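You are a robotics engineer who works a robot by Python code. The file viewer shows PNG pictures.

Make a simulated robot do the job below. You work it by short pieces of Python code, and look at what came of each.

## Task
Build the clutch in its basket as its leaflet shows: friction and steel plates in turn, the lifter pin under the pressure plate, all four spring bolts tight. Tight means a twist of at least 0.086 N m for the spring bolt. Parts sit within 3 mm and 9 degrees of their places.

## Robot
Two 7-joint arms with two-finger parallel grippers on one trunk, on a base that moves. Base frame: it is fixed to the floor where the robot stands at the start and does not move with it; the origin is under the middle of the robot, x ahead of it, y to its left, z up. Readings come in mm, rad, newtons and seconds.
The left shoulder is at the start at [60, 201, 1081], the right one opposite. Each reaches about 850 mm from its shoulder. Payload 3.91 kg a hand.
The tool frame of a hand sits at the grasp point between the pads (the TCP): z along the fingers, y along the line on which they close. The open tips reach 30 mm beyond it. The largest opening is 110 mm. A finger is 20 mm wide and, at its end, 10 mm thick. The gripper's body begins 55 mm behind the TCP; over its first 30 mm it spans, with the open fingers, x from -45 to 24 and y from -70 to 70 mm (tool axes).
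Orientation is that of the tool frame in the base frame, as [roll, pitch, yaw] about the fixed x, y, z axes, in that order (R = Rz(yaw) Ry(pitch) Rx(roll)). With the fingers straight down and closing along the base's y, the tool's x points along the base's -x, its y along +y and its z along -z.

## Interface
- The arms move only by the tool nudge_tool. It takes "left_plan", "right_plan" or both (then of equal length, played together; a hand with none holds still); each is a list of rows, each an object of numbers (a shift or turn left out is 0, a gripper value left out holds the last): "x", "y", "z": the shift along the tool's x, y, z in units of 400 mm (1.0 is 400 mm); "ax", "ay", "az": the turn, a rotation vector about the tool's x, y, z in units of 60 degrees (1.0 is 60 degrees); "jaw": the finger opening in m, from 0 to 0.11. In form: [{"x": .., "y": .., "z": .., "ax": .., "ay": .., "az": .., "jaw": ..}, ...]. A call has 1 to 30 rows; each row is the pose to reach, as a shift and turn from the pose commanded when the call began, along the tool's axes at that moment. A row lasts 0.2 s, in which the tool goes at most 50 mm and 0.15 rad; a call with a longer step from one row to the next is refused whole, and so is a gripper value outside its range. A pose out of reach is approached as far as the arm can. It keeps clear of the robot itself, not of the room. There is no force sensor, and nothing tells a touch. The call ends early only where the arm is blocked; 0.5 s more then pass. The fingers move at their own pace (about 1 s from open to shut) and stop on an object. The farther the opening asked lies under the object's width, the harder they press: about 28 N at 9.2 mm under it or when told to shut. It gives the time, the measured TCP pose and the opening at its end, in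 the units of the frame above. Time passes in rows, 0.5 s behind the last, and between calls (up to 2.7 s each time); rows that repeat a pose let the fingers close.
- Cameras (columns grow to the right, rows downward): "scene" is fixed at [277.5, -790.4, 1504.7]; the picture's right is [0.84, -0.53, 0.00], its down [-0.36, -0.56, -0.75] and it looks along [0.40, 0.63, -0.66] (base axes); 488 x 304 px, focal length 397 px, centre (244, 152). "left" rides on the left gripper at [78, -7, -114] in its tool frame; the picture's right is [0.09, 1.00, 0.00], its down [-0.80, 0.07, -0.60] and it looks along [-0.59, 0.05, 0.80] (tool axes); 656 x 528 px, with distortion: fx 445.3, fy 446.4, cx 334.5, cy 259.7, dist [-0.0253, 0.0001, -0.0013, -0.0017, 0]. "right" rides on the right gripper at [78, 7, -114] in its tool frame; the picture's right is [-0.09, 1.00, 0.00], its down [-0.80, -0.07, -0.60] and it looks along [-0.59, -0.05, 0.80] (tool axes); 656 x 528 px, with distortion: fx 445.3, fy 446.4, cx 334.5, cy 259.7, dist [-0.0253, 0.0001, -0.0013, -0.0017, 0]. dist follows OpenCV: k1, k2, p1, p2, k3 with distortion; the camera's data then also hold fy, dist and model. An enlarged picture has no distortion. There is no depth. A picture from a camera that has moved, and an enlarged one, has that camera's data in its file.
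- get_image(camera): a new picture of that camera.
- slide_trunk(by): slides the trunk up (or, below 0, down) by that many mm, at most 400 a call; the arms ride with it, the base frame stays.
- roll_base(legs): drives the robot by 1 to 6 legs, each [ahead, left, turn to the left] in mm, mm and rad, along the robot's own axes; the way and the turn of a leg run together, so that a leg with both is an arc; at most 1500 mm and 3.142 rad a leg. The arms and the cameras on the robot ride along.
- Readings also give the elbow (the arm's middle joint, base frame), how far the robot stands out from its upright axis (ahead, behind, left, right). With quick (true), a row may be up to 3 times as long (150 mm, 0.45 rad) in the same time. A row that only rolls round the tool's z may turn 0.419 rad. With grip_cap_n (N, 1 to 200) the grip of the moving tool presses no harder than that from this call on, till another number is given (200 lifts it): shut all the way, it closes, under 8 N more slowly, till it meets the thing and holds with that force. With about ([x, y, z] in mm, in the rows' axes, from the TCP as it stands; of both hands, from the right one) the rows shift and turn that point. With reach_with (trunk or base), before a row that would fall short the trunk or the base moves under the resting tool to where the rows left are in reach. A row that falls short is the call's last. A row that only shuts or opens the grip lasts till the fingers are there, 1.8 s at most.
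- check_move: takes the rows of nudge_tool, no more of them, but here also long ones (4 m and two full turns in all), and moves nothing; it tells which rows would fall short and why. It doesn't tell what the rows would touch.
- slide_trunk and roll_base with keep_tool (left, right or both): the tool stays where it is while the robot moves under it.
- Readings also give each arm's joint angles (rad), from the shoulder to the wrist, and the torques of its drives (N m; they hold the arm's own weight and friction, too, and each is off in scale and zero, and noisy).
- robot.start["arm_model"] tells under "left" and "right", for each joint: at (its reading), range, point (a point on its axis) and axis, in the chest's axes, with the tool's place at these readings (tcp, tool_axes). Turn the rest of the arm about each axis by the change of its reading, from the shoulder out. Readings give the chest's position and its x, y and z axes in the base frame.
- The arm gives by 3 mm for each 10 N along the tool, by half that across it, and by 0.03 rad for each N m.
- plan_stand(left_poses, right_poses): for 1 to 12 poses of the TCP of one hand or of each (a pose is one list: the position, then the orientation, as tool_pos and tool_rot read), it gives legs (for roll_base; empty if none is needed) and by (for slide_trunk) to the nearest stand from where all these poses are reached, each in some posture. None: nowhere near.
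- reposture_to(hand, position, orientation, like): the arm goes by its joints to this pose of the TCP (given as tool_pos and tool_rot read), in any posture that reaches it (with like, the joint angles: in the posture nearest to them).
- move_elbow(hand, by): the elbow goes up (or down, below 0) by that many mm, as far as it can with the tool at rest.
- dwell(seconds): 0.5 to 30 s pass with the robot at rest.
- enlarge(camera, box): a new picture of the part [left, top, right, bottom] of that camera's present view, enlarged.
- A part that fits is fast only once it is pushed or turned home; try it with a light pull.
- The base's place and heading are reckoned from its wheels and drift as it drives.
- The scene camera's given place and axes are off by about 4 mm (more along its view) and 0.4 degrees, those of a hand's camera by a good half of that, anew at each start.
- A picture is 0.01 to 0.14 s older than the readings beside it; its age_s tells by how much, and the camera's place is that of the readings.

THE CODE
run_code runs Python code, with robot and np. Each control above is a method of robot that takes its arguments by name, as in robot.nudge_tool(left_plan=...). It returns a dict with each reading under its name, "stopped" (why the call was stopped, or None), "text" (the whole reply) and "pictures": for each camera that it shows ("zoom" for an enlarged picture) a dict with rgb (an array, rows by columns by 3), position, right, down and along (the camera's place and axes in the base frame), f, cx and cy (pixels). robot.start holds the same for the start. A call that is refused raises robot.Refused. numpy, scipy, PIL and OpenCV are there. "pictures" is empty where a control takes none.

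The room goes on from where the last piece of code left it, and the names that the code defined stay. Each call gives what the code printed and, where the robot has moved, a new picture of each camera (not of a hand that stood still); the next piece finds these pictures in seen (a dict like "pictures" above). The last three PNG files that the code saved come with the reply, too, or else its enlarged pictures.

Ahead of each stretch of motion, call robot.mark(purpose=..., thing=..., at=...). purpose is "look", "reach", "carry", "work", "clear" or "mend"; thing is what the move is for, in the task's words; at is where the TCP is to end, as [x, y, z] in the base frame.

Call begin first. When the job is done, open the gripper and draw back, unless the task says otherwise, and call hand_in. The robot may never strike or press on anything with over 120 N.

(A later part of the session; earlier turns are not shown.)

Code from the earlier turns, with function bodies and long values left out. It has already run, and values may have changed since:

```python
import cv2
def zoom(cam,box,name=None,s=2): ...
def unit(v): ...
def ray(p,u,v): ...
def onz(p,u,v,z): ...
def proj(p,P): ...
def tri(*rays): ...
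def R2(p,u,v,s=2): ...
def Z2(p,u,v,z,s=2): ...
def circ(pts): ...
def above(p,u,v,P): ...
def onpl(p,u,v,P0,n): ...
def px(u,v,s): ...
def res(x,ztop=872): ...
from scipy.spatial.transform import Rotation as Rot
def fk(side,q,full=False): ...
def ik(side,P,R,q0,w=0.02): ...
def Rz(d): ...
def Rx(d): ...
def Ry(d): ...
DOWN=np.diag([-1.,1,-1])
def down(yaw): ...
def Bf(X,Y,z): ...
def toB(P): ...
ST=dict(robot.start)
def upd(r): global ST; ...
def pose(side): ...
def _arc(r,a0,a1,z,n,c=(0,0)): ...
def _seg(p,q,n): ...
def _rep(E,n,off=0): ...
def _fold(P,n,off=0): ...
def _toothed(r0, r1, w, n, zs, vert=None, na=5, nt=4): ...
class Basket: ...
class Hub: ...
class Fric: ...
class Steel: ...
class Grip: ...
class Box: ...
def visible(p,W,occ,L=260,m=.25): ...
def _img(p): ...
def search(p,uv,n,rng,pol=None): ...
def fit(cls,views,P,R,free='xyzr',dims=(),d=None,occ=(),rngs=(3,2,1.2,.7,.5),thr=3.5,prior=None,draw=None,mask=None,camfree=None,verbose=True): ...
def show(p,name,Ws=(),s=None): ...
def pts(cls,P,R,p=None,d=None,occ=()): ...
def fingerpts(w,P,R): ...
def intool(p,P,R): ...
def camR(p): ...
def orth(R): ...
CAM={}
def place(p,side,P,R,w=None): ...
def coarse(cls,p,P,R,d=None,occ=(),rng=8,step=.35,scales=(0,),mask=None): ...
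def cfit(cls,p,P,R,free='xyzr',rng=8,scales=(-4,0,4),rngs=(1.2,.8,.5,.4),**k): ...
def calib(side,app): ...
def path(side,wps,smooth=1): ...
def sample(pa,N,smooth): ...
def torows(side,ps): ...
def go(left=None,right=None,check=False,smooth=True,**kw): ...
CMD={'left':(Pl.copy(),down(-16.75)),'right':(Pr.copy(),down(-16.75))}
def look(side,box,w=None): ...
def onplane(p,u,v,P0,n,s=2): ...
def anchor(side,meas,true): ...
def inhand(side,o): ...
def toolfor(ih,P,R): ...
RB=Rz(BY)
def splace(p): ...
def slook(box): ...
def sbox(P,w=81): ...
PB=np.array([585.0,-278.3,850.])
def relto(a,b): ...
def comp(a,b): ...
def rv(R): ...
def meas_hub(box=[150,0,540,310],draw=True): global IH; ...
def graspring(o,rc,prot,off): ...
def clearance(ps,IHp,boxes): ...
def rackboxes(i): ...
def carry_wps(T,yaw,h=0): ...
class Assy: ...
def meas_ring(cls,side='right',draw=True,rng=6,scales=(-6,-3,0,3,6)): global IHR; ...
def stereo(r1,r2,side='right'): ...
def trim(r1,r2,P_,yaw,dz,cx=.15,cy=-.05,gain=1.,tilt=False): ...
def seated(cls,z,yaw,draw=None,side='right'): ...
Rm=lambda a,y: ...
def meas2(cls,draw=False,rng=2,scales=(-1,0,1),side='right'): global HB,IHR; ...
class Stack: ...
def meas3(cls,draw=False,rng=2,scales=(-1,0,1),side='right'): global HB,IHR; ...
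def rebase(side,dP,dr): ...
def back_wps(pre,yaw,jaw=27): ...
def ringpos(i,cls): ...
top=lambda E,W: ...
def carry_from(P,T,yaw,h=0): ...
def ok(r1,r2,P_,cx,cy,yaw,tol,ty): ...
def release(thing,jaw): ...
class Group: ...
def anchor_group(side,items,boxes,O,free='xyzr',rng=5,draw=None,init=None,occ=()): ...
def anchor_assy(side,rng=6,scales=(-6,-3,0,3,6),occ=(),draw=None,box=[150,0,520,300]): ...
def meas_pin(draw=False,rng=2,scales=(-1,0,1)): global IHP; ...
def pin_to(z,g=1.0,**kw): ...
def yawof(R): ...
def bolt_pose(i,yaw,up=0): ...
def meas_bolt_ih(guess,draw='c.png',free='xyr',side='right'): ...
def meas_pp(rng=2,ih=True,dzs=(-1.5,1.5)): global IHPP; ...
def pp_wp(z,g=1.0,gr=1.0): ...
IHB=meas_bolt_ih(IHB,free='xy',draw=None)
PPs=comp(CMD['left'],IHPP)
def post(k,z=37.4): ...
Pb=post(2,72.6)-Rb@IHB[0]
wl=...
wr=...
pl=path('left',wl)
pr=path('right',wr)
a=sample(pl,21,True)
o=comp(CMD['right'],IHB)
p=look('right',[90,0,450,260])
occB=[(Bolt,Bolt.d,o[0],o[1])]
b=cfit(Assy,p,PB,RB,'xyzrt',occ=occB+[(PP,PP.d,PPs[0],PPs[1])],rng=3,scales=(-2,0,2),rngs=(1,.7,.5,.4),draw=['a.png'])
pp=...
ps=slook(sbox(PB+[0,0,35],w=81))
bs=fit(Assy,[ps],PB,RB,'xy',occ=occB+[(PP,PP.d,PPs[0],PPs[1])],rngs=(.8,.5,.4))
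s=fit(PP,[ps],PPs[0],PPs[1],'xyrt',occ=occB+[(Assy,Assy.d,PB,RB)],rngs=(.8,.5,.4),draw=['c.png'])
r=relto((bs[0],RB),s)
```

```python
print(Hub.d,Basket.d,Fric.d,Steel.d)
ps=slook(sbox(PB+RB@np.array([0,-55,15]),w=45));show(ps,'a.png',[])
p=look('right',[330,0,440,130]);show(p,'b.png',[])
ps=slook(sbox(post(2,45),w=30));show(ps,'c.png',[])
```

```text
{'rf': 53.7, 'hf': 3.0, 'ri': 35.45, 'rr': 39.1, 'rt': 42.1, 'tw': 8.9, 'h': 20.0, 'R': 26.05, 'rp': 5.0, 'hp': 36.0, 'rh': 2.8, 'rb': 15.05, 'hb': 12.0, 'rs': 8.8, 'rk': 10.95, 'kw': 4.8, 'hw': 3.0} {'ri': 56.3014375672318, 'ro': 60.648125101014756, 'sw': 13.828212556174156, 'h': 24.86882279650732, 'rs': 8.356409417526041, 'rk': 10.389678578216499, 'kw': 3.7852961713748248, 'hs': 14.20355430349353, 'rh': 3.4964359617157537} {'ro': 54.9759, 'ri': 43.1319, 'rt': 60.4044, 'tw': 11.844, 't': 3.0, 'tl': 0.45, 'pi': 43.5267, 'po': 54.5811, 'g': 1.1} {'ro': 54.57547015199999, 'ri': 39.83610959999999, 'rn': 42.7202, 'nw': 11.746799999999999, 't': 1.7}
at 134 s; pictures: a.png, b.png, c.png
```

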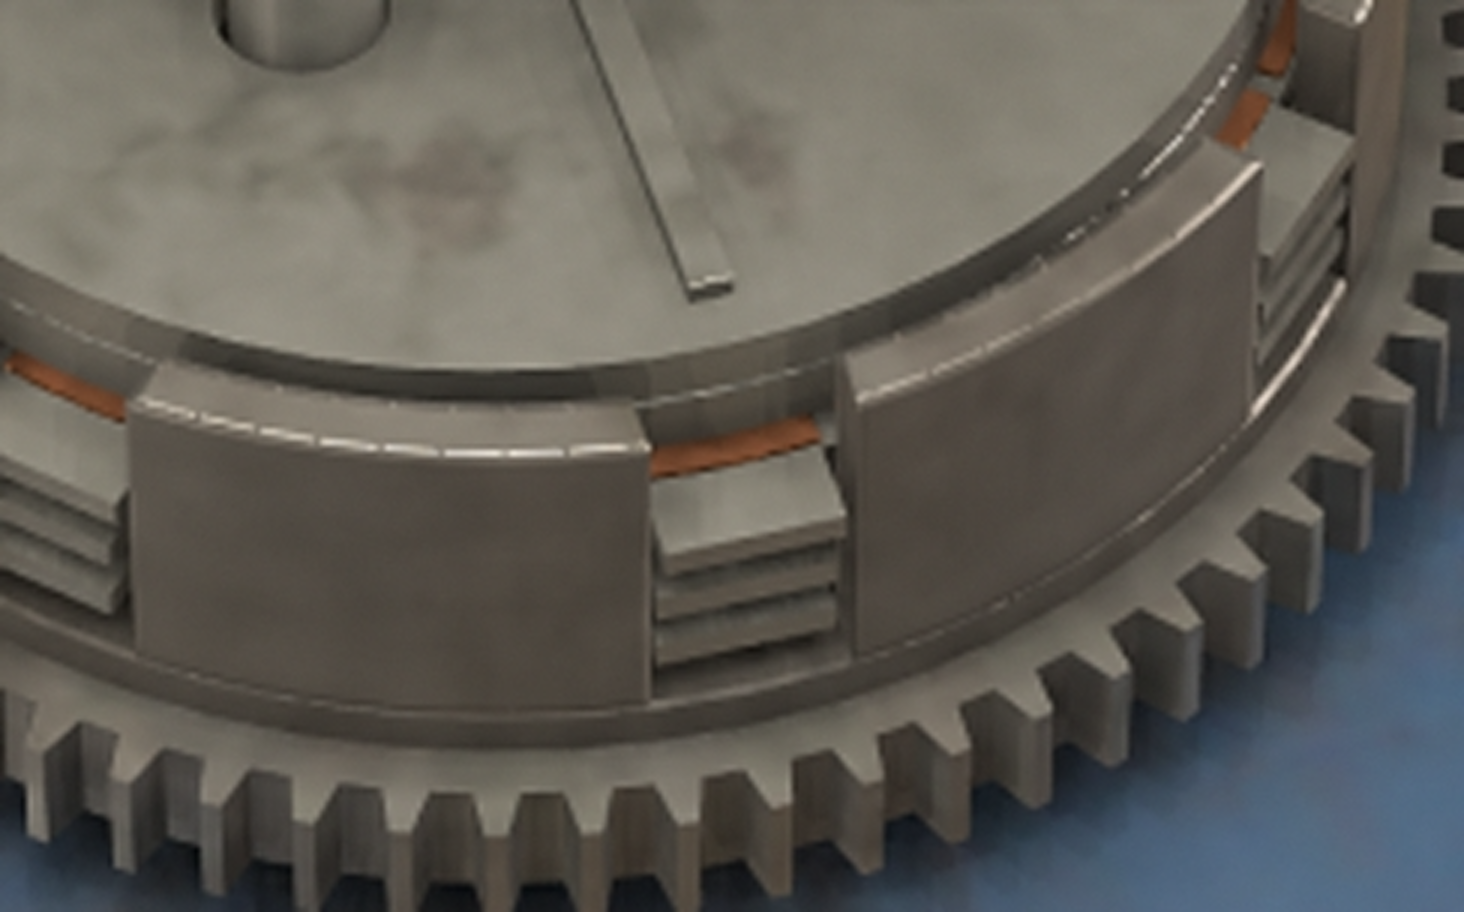

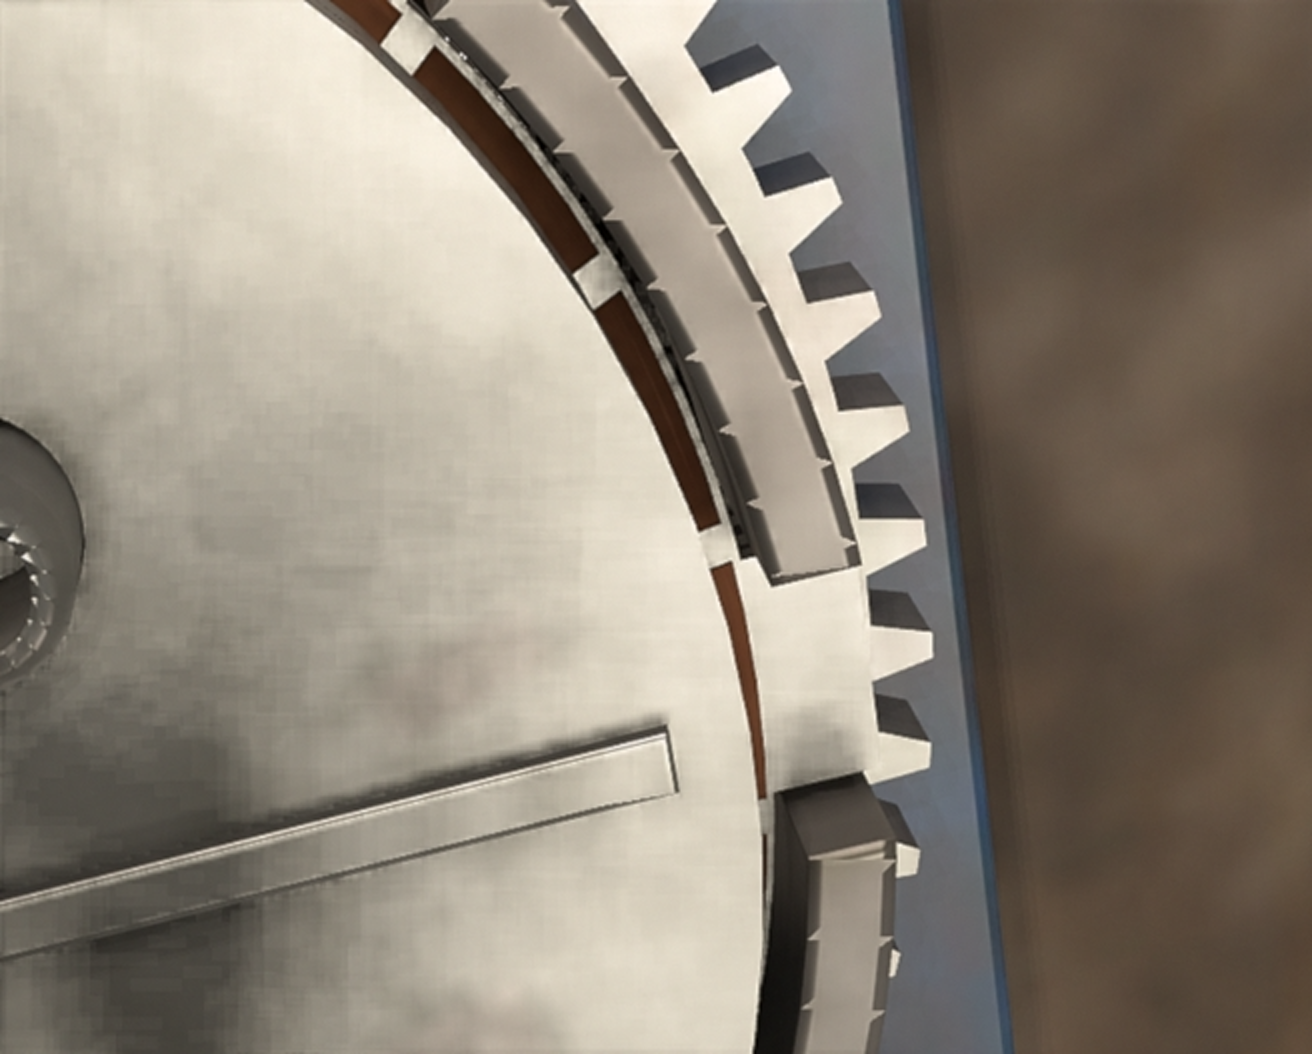

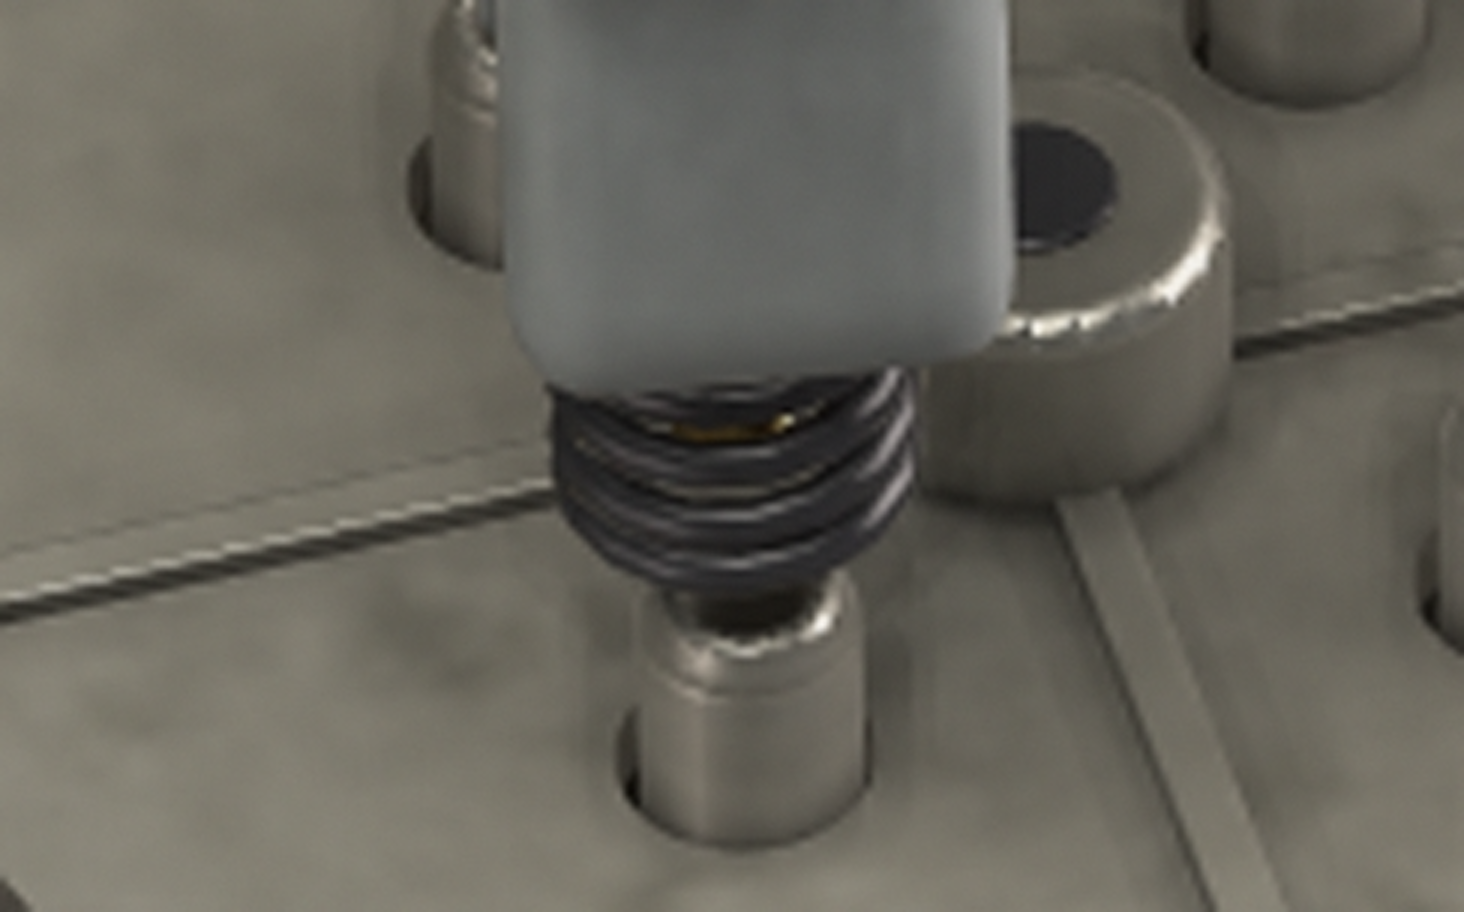

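```python
PPs=comp((PB,RB),(np.array([-0.5,0.45,26.0]),Rz(0.85)))
DONE=[]
def anchor_top(extra=(),rng=2,scales=(-1,0,1),draw='a.png',tilt=True):
    P,R=CMD['right']
    q=look('right',[0,0,656,528]) if False else None
    p0=dict(position=P+R@CAM['right'][0]);M=R@CAM['right'][1]
    c=M.T@(PB+[0,0,26]-p0['position']);u=334.5+445*c[0]/c[2];v=259.7+446*c[1]/c[2]
    l=int(np.clip(u-200,0,256));p=look('right',[l,0,l+400,320])
    occ=list(extra)+[(PP,PP.d,PPs[0],PPs[1])]+[(Bolt,Bolt.d,b_[0],b_[1]) for b_ in DONE]
    b=cfit(Assy,p,PB,RB,'xyzrt' if tilt else 'xyzr',occ=occ,rng=rng,scales=scales,rngs=(1,.7,.5,.4),draw=[draw],prior=lambda P_,R_:rv(R_@RB.T)*np.array([.5,.5,0]))
    anchor('right',b,(PB,RB))
o=comp(CMD['right'],IHB)
anchor_top([(Bolt,Bolt.d,o[0],o[1])],rng=3)
o=comp(CMD['right'],IHB)
r=relto((post(2,0),CMD['right'][1]@DOWN.T),o);print('bolt top rel post (hand yaw axes)',r[0],rv(r[1]))
ps=slook(sbox(post(2,45),w=30))
ax=np.array([o[0]-o[1][:,2]*z for z in (20,22,24)]+[post(2,z) for z in (30,32,34)])
print(proj(ps,ax), ps['f']/np.linalg.norm(ps['position']-o[0]), ps['rgb'].shape)
```

```text
Assy P [ 585.149 -276.947  849.806] rpy [ -0.026   0.572 -16.844] n [185] med 0.10 in 0.72 sd [0.066 0.051 0.093 0.09  0.114 0.044] {}
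anchor right [-1.075 -1.161  0.005] [-0.14  -0.555  0.124]
bolt top rel post (hand yaw axes) [-0.481  1.324 72.6  ] [ -0.   0. -30.]
[[246.51  120.462]
 [246.955 131.143]
 [247.4   141.789]
 [248.918 231.694]
 [248.628 221.325]
 [248.337 210.923]] 7.821353322205608 (304, 488, 3)
at 134 s; pictures: a.png
```

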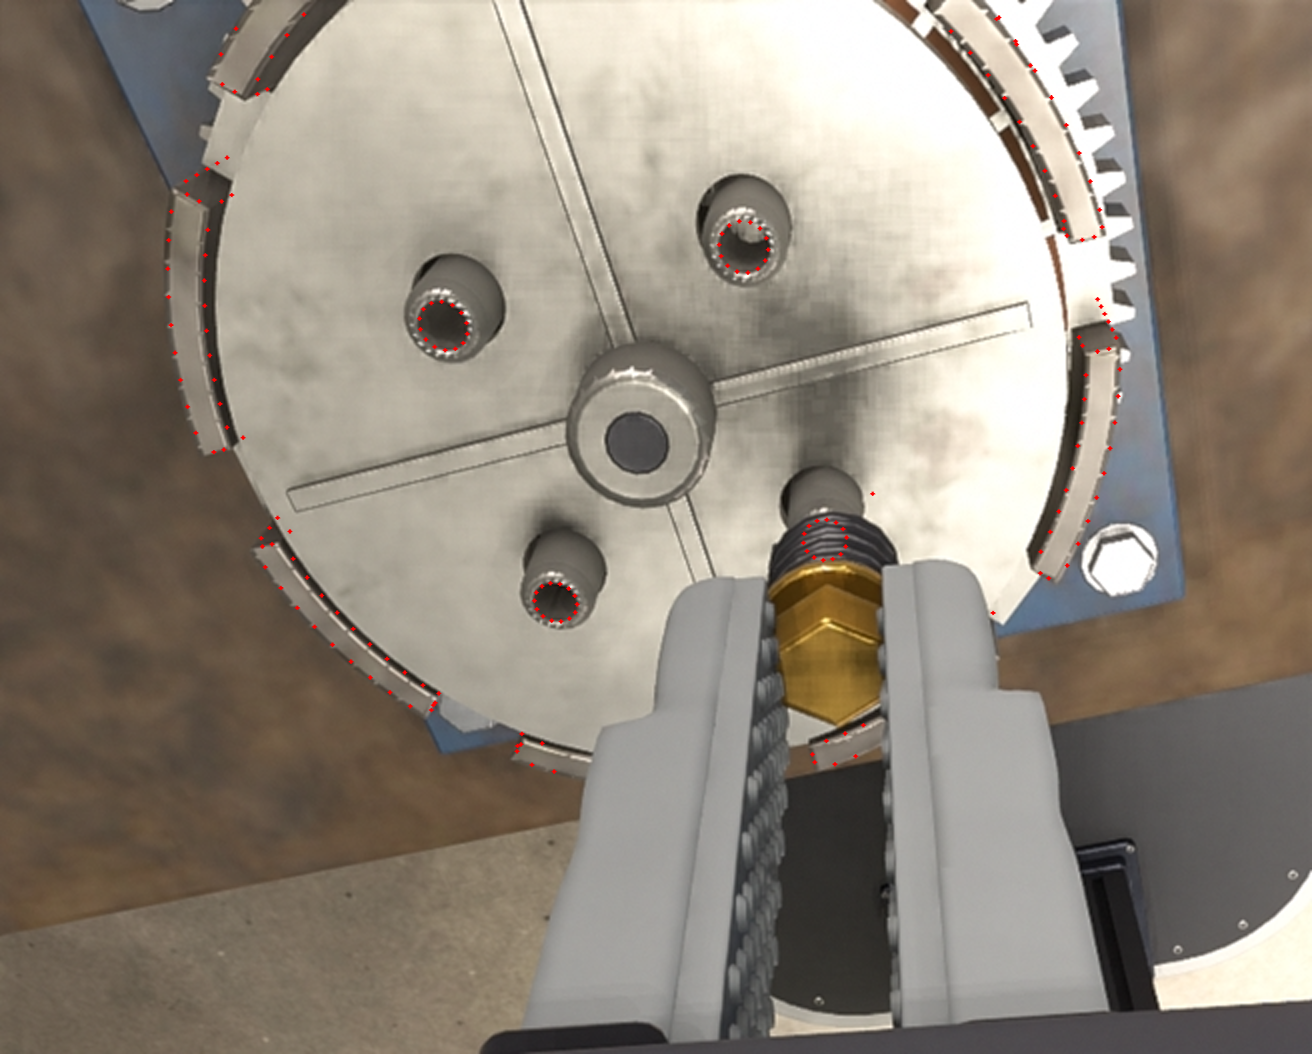

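```python
IHB=meas_bolt_ih((np.array([-1.15,0,26.8]),DOWN.T@Rz(-30)),free='xy',draw=None)
def bolt_rel(k):
    o=comp(CMD['right'],IHB);tip=o[0]-o[1][:,2]*22
    e=Rz(yawof(CMD['right'][1]@DOWN.T)).T@(tip-post(k,0));print('bolt: top z %.2f, offset at the post (hand yaw axes)'%(o[0][2]-850),e[:2],'tilt',rv(o[1]@Rz(-yawof(o[1])))[:2]);return tip-post(k,0),o
def scene_lat(k,o,zs=(19,23),zp=(28,32),draw='c.png'):
    ps=slook(sbox(post(k,45),w=40));g=cv2.GaussianBlur(ps['rgb'].astype(float).mean(2),(0,0),0.8)
    side=np.cross([0,0,1],post(k)-ps['position']);side/=-np.linalg.norm(side)
    from scipy.ndimage import map_coordinates
    def prof(c):
        t=np.linspace(-12,12,241);uv=proj(ps,c[None]+t[:,None]*side);return t,map_coordinates(g,[uv[:,1],uv[:,0]],order=1)
    res=[];dots=[]
    for C,r_ in (([o[0]-o[1][:,2]*z for z in np.linspace(*zs,9)],8.05),([post(k,z) for z in np.linspace(*zp,9)],5.0)):
        t=prof(C[0])[0];G=np.mean([np.abs(np.gradient(prof(c)[1])) for c in C],0)
        e=[]
        for s in(-1,1):
            m=np.abs(t-s*r_)<1.6;i=np.argmax(G*m);e.append(t[i])
        res.append(e);dots.append(np.array([c+x*side for c in C for x in e]))
    show(ps,draw,dots);print('scene edges',res,'bolt - model (to the right)',np.mean(res[0])-np.mean(res[1]));return side
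import cv2
e,o=bolt_rel(2);side=scene_lat(2,o,zs=(21,24),zp=(30,34))
```

```text
Bolt P [ 560.595 -291.983  921.795] rpy [ -0.374   0.434 125.122] n [31] med 0.05 in 1.00 sd [0.069 0.085] {}
bolt in hand [-1.2    0.028 26.799] [ -0.  -0. -30.]
bolt: top z 71.79, offset at the post (hand yaw axes) [0.464 1.401] tilt [-0.14  -0.555]
scene edges [[np.float64(-7.8999999999999995), np.float64(7.300000000000001)], [np.float64(-3.4000000000000004), np.float64(5.0)]] bolt - model (to the right) -1.0999999999999992
at 134 s; pictures: c.png
```

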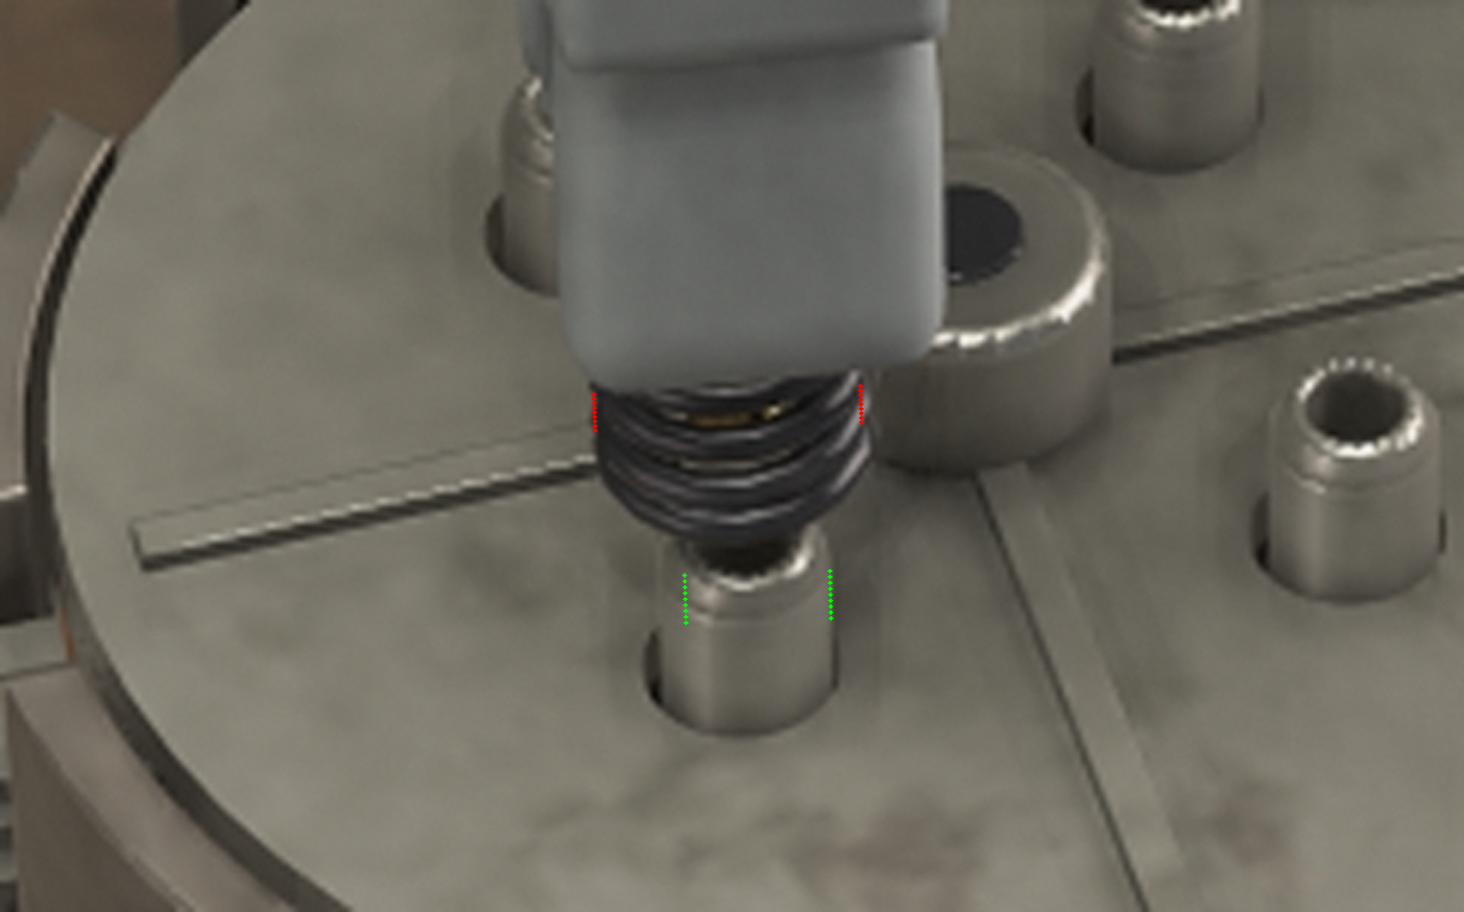

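```python
def bolt_wp(k,z,g=1.0,gr=0.7,**kw):
    P,R=CMD['right'];o=comp((P,R),IHB);tip=o[0]-o[1][:,2]*22
    t=rv(o[1]@Rz(-yawof(o[1])))*[1,1,0];dR=Rot.from_rotvec(-t*gr,degrees=True).as_matrix()
    e=tip-post(k,0);new=tip-g*np.array([e[0],e[1],0]);new[2]=850+z-22
    return dict(P=new+dR@(P-tip),R=dR@R,**kw)
def meas_b(k,ih=True):
    global IHB
    if ih: IHB=meas_bolt_ih(IHB,free='xy',draw=None)
    o=comp(CMD['right'],IHB);anchor_top([(Bolt,Bolt.d,o[0],o[1])]);return bolt_rel(k)
robot.mark(purpose='carry',thing='first spring bolt',at=[float(v) for v in post(2,82)])
go(right=[bolt_wp(2,64.5,.85,n=3)])
e,o=meas_b(2);side=scene_lat(2,o,zs=(21,24),zp=(27,29))
```

```text
right rows 4 t 135.2 cmd [ 562.626 -291.566  941.303] read-cmd [-3.326  0.466  4.197] [0.104 0.517 0.01 ] grip 10.8 q [-0.354, 0.775, 0.183, 1.691, -0.546, 0.939, -2.119] tq [-4.38, -14.62, 3.11, -4.98, 0.01, 0.09, 0.0]
Bolt P [ 561.602 -291.107  914.5  ] rpy [ -0.112   0.13  125.123] n [31] med 0.05 in 1.00 sd [0.07  0.085] {}
bolt in hand [-1.201  0.029 26.799] [ -0.  -0. -30.]
Assy P [ 584.853 -278.793  849.52 ] rpy [ -0.035  -0.08  -16.731] n [180] med 0.11 in 0.80 sd [0.063 0.05  0.091 0.089 0.12  0.04 ] {}
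anchor right [0.255 0.397 0.493] [0.057 0.066 0.011]
bolt: top z 64.99, offset at the post (hand yaw axes) [ 0.077 -0.277] tilt [ 0.015 -0.101]
scene edges [[np.float64(-7.8), np.float64(7.100000000000001)], [np.float64(-5.0), np.float64(5.0)]] bolt - model (to the right) -0.3499999999999992
at 135 s; pictures: scene, right, a.png, c.png
```

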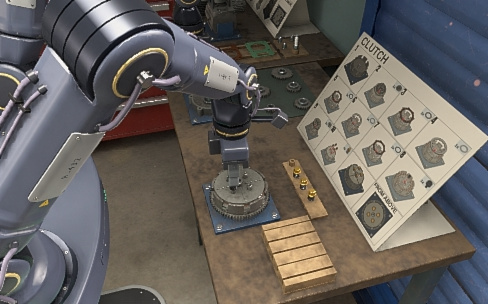

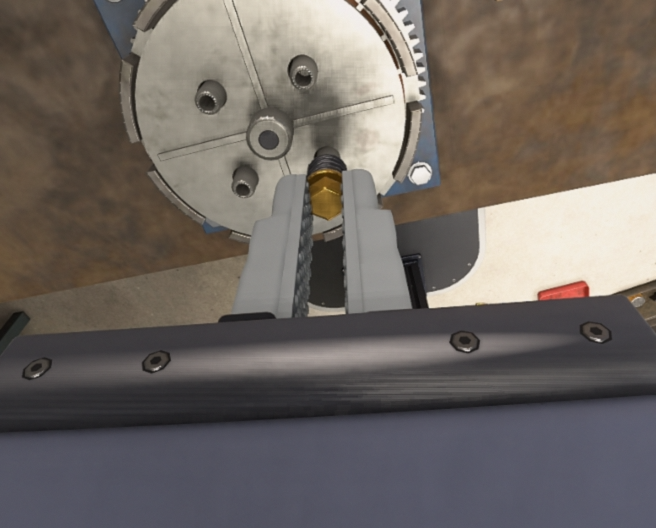

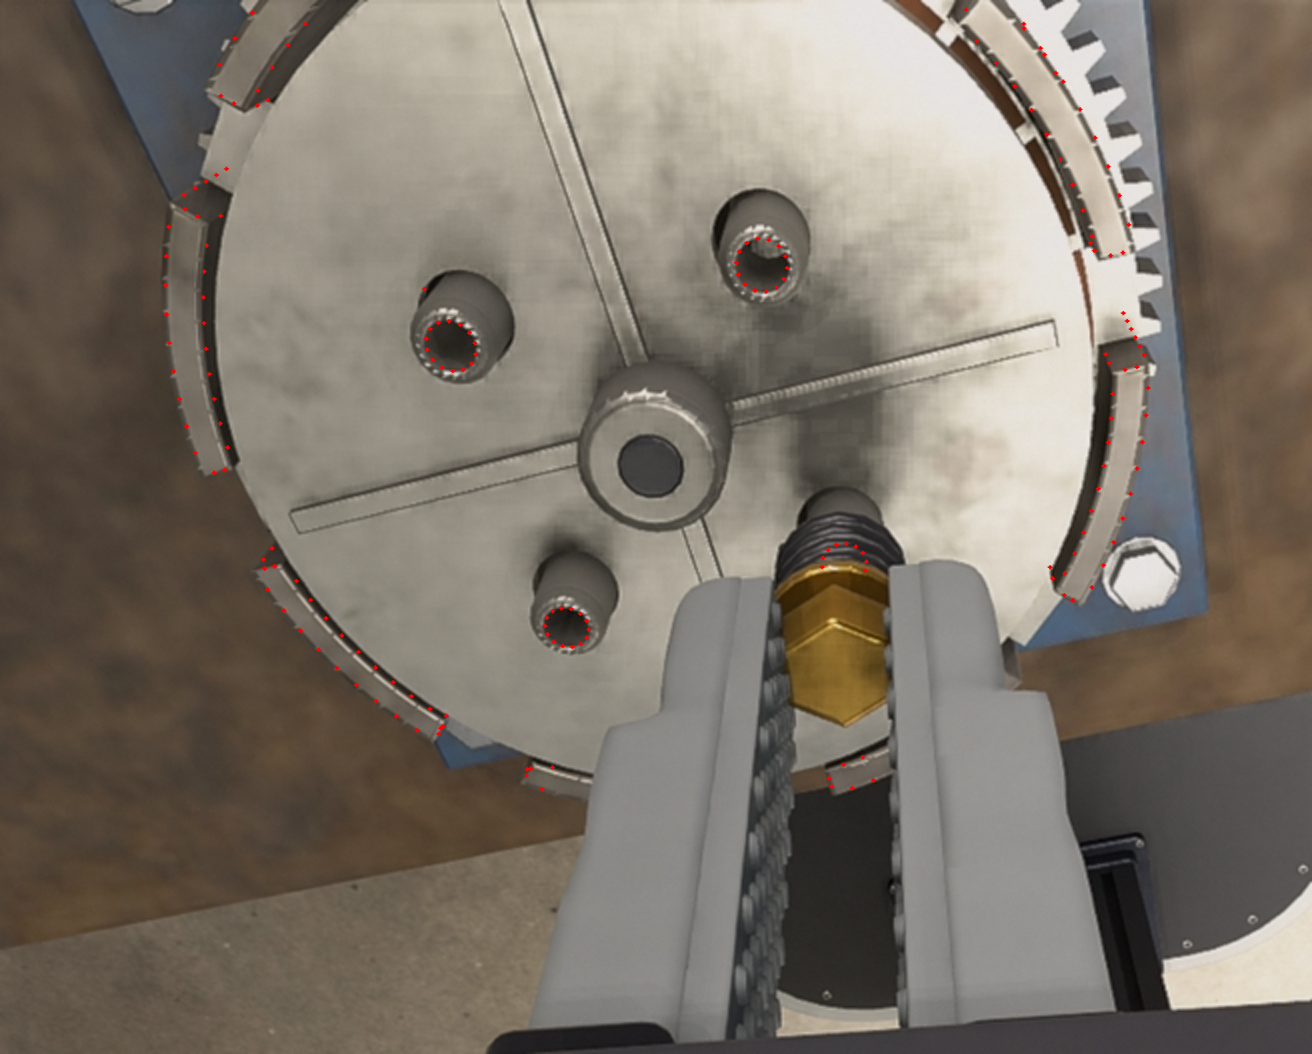

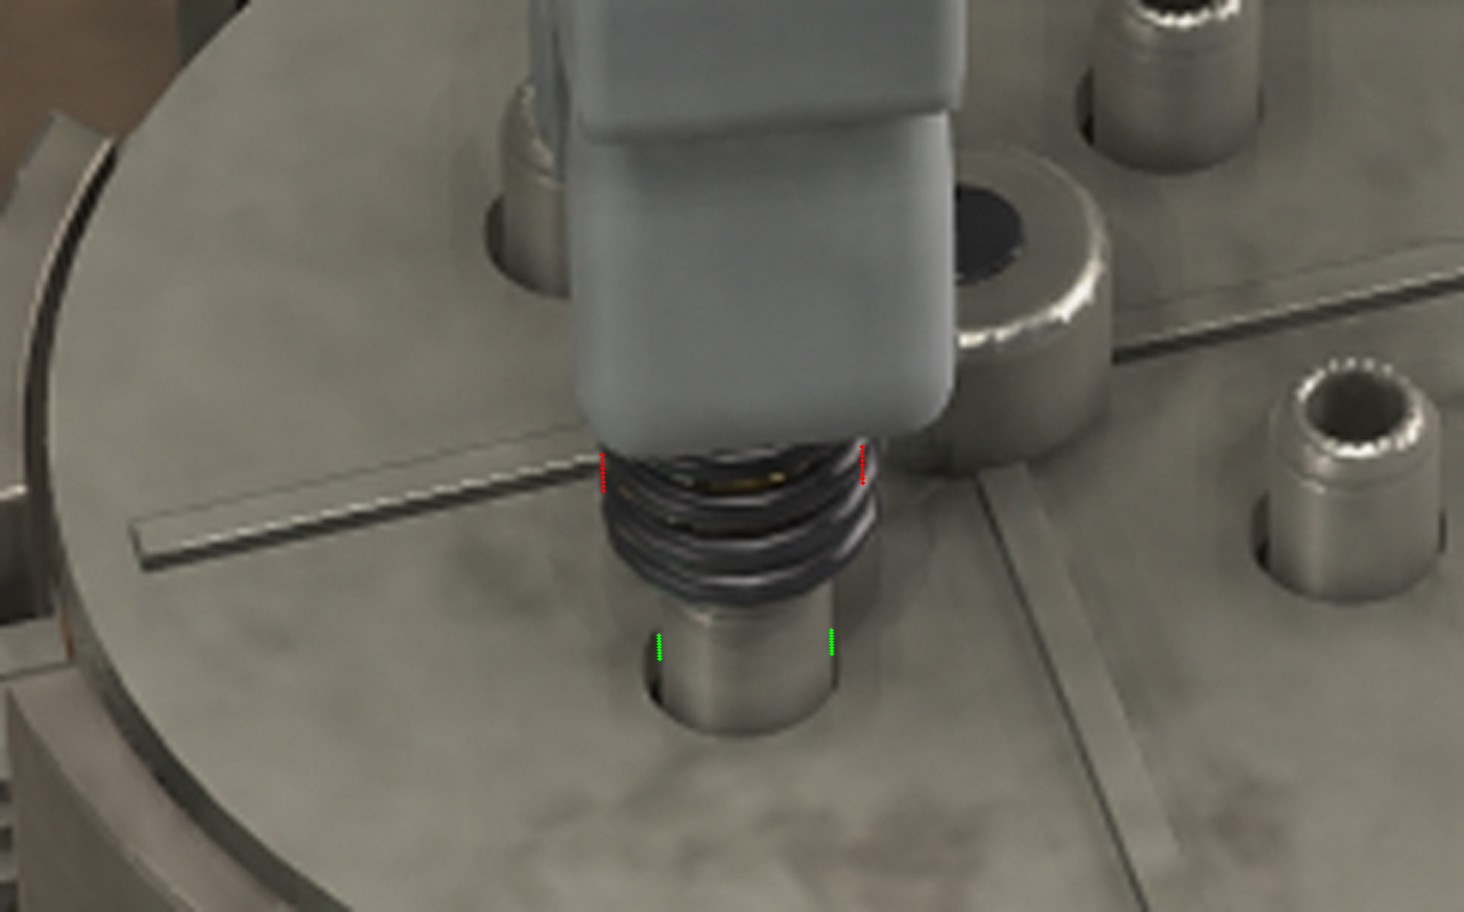

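```python
go(right=[bolt_wp(2,59.0,.5,0,n=3)])
e,o=meas_b(2);side=scene_lat(2,o,zs=(21,24),zp=(27,29))
```

```text
right rows 4 t 136.5 cmd [ 562.858 -291.311  935.801] read-cmd [-1.958 -0.789  2.799] [ 0.047  0.451 -0.115] grip 10.9 q [-0.353, 0.789, 0.18, 1.695, -0.553, 0.923, -2.112] tq [-5.27, -14.23, 2.75, -4.52, -0.01, -0.09, 0.07]
Bolt P [ 561.761 -290.859  909.   ] rpy [ -0.091   0.046 125.135] n [33] med 0.06 in 1.00 sd [0.062 0.087] {}
bolt in hand [-1.225  0.077 26.799] [ -0.  -0. -30.]
Assy P [ 584.845 -278.025  850.671] rpy [  0.069   0.012 -16.665] n [172] med 0.11 in 0.77 sd [0.069 0.054 0.101 0.096 0.121 0.043] {}
anchor right [ 0.155 -0.151 -0.652] [-0.07   0.008 -0.055]
bolt: top z 58.35, offset at the post (hand yaw axes) [-0.16   0.037] tilt [-0.055 -0.092]
scene edges [[np.float64(-7.8999999999999995), np.float64(7.200000000000003)], [np.float64(-6.6), np.float64(6.0)]] bolt - model (to the right) -0.04999999999999849
at 136 s; pictures: scene, right, a.png, c.png
```

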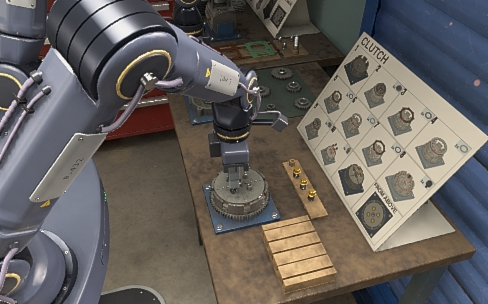

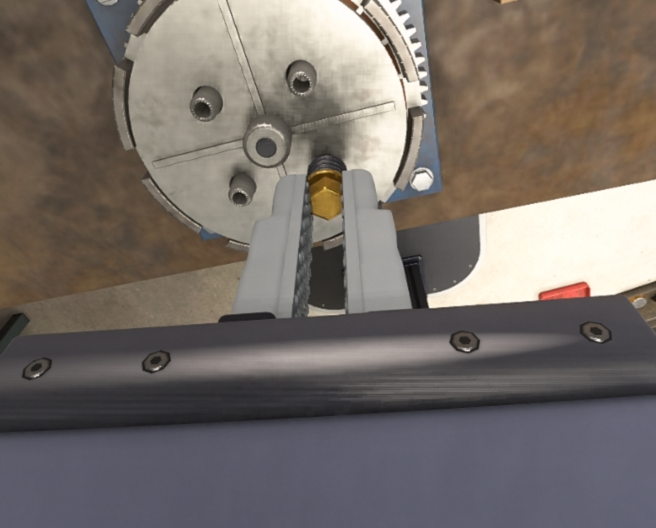

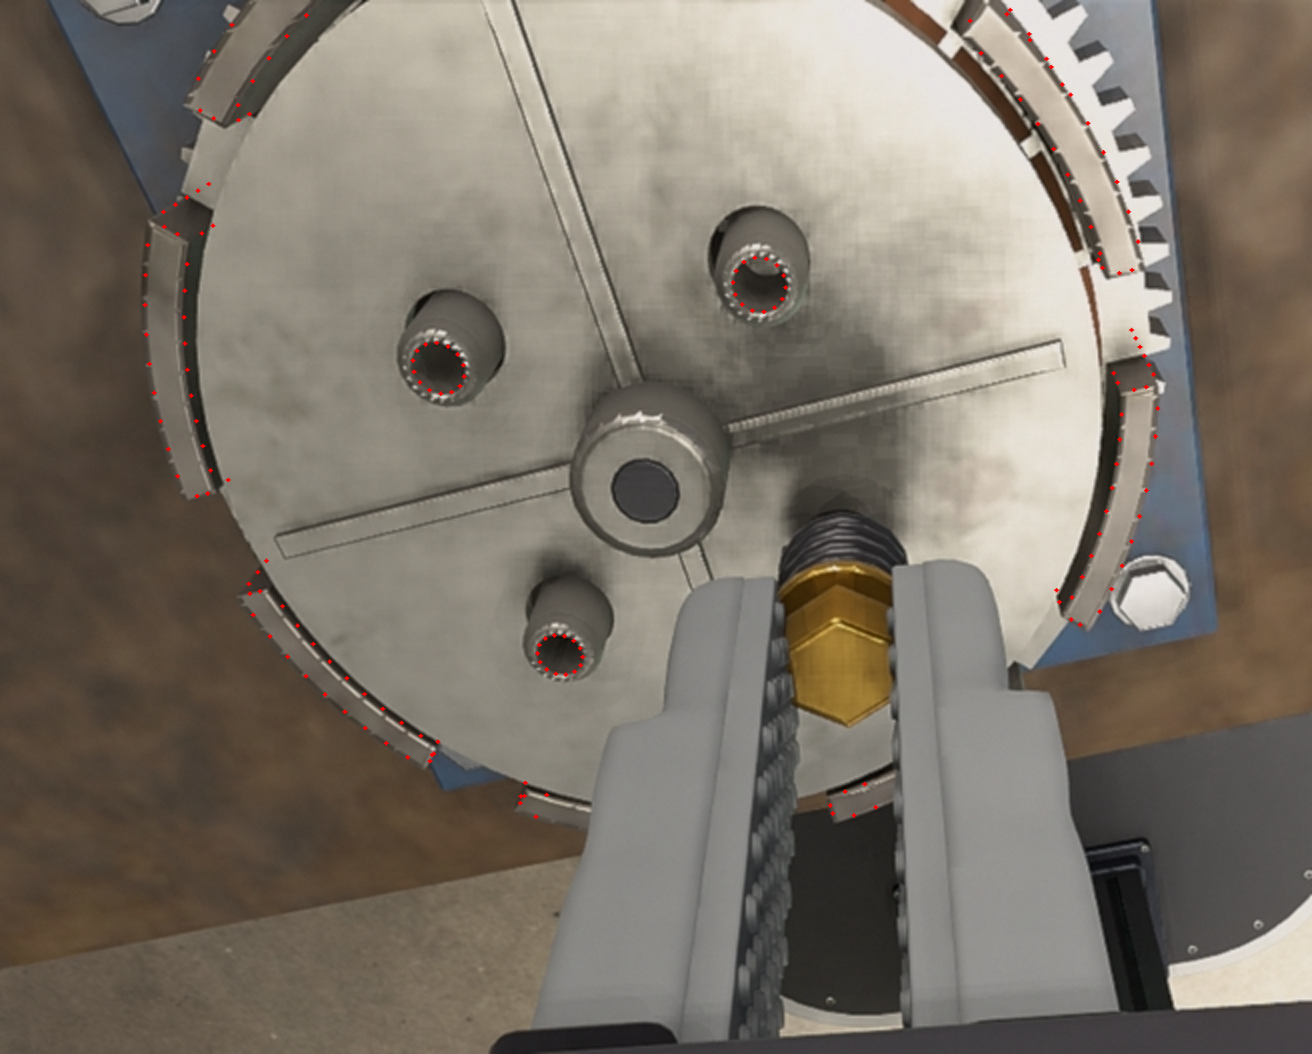

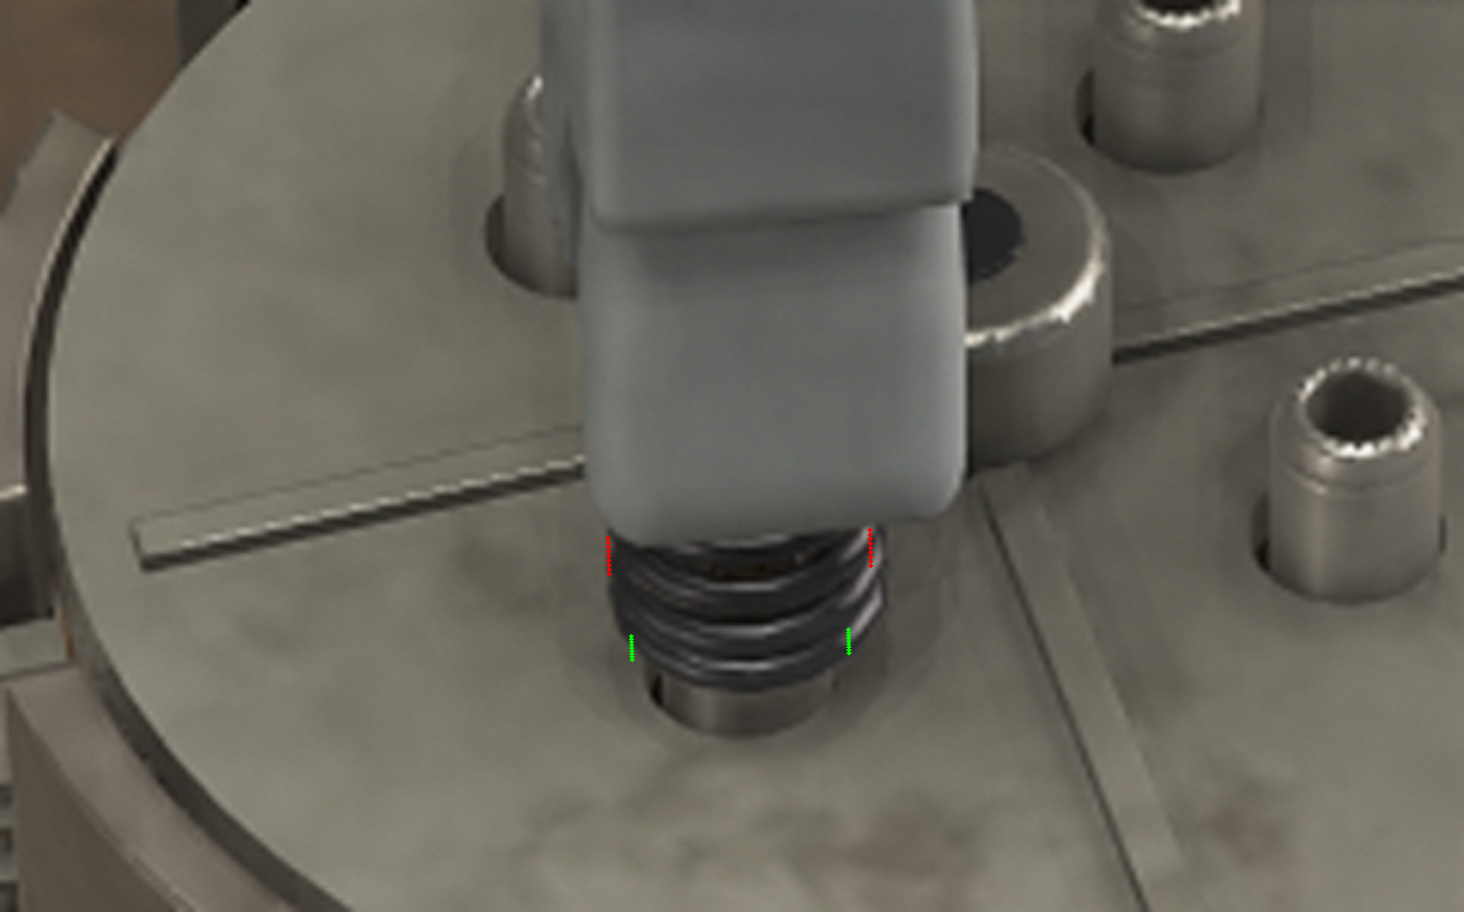

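```python
go(right=[bolt_wp(2,54.0,.4,0,n=3)])
e,o=meas_b(2);side=scene_lat(2,o,zs=(21,24),zp=(27,29))
```

```text
right rows 4 t 137.4 cmd [ 562.961 -291.421  930.802] read-cmd [-2.961  0.721  6.698] [ 0.117  0.443 -0.06 ] grip 10.8 q [-0.353, 0.794, 0.178, 1.695, -0.555, 0.92, -2.112] tq [-4.37, -11.35, 2.4, -4.52, -0.21, -0.65, 0.07]
Bolt P [ 561.881 -290.986  904.   ] rpy [ -0.044   0.098 125.08 ] n [31] med 0.05 in 1.00 sd [0.072 0.087] {}
bolt in hand [-1.212  0.055 26.799] [ -0.  -0. -30.]
Assy P [ 585.301 -278.573  847.614] rpy [ -0.242  -0.029 -16.691] n [153] med 0.10 in 0.82 sd [0.064 0.049 0.087 0.09  0.111 0.052] {}
anchor right [-0.368 -0.065  2.315] [ 0.24  -0.042 -0.029]
bolt: top z 56.32, offset at the post (hand yaw axes) [0.252 0.012] tilt [ 0.186 -0.134]
scene edges [[np.float64(-7.8999999999999995), np.float64(6.900000000000002)], [np.float64(-5.5), np.float64(6.199999999999999)]] bolt - model (to the right) -0.8499999999999983
at 137 s; pictures: scene, a.png, c.png
```

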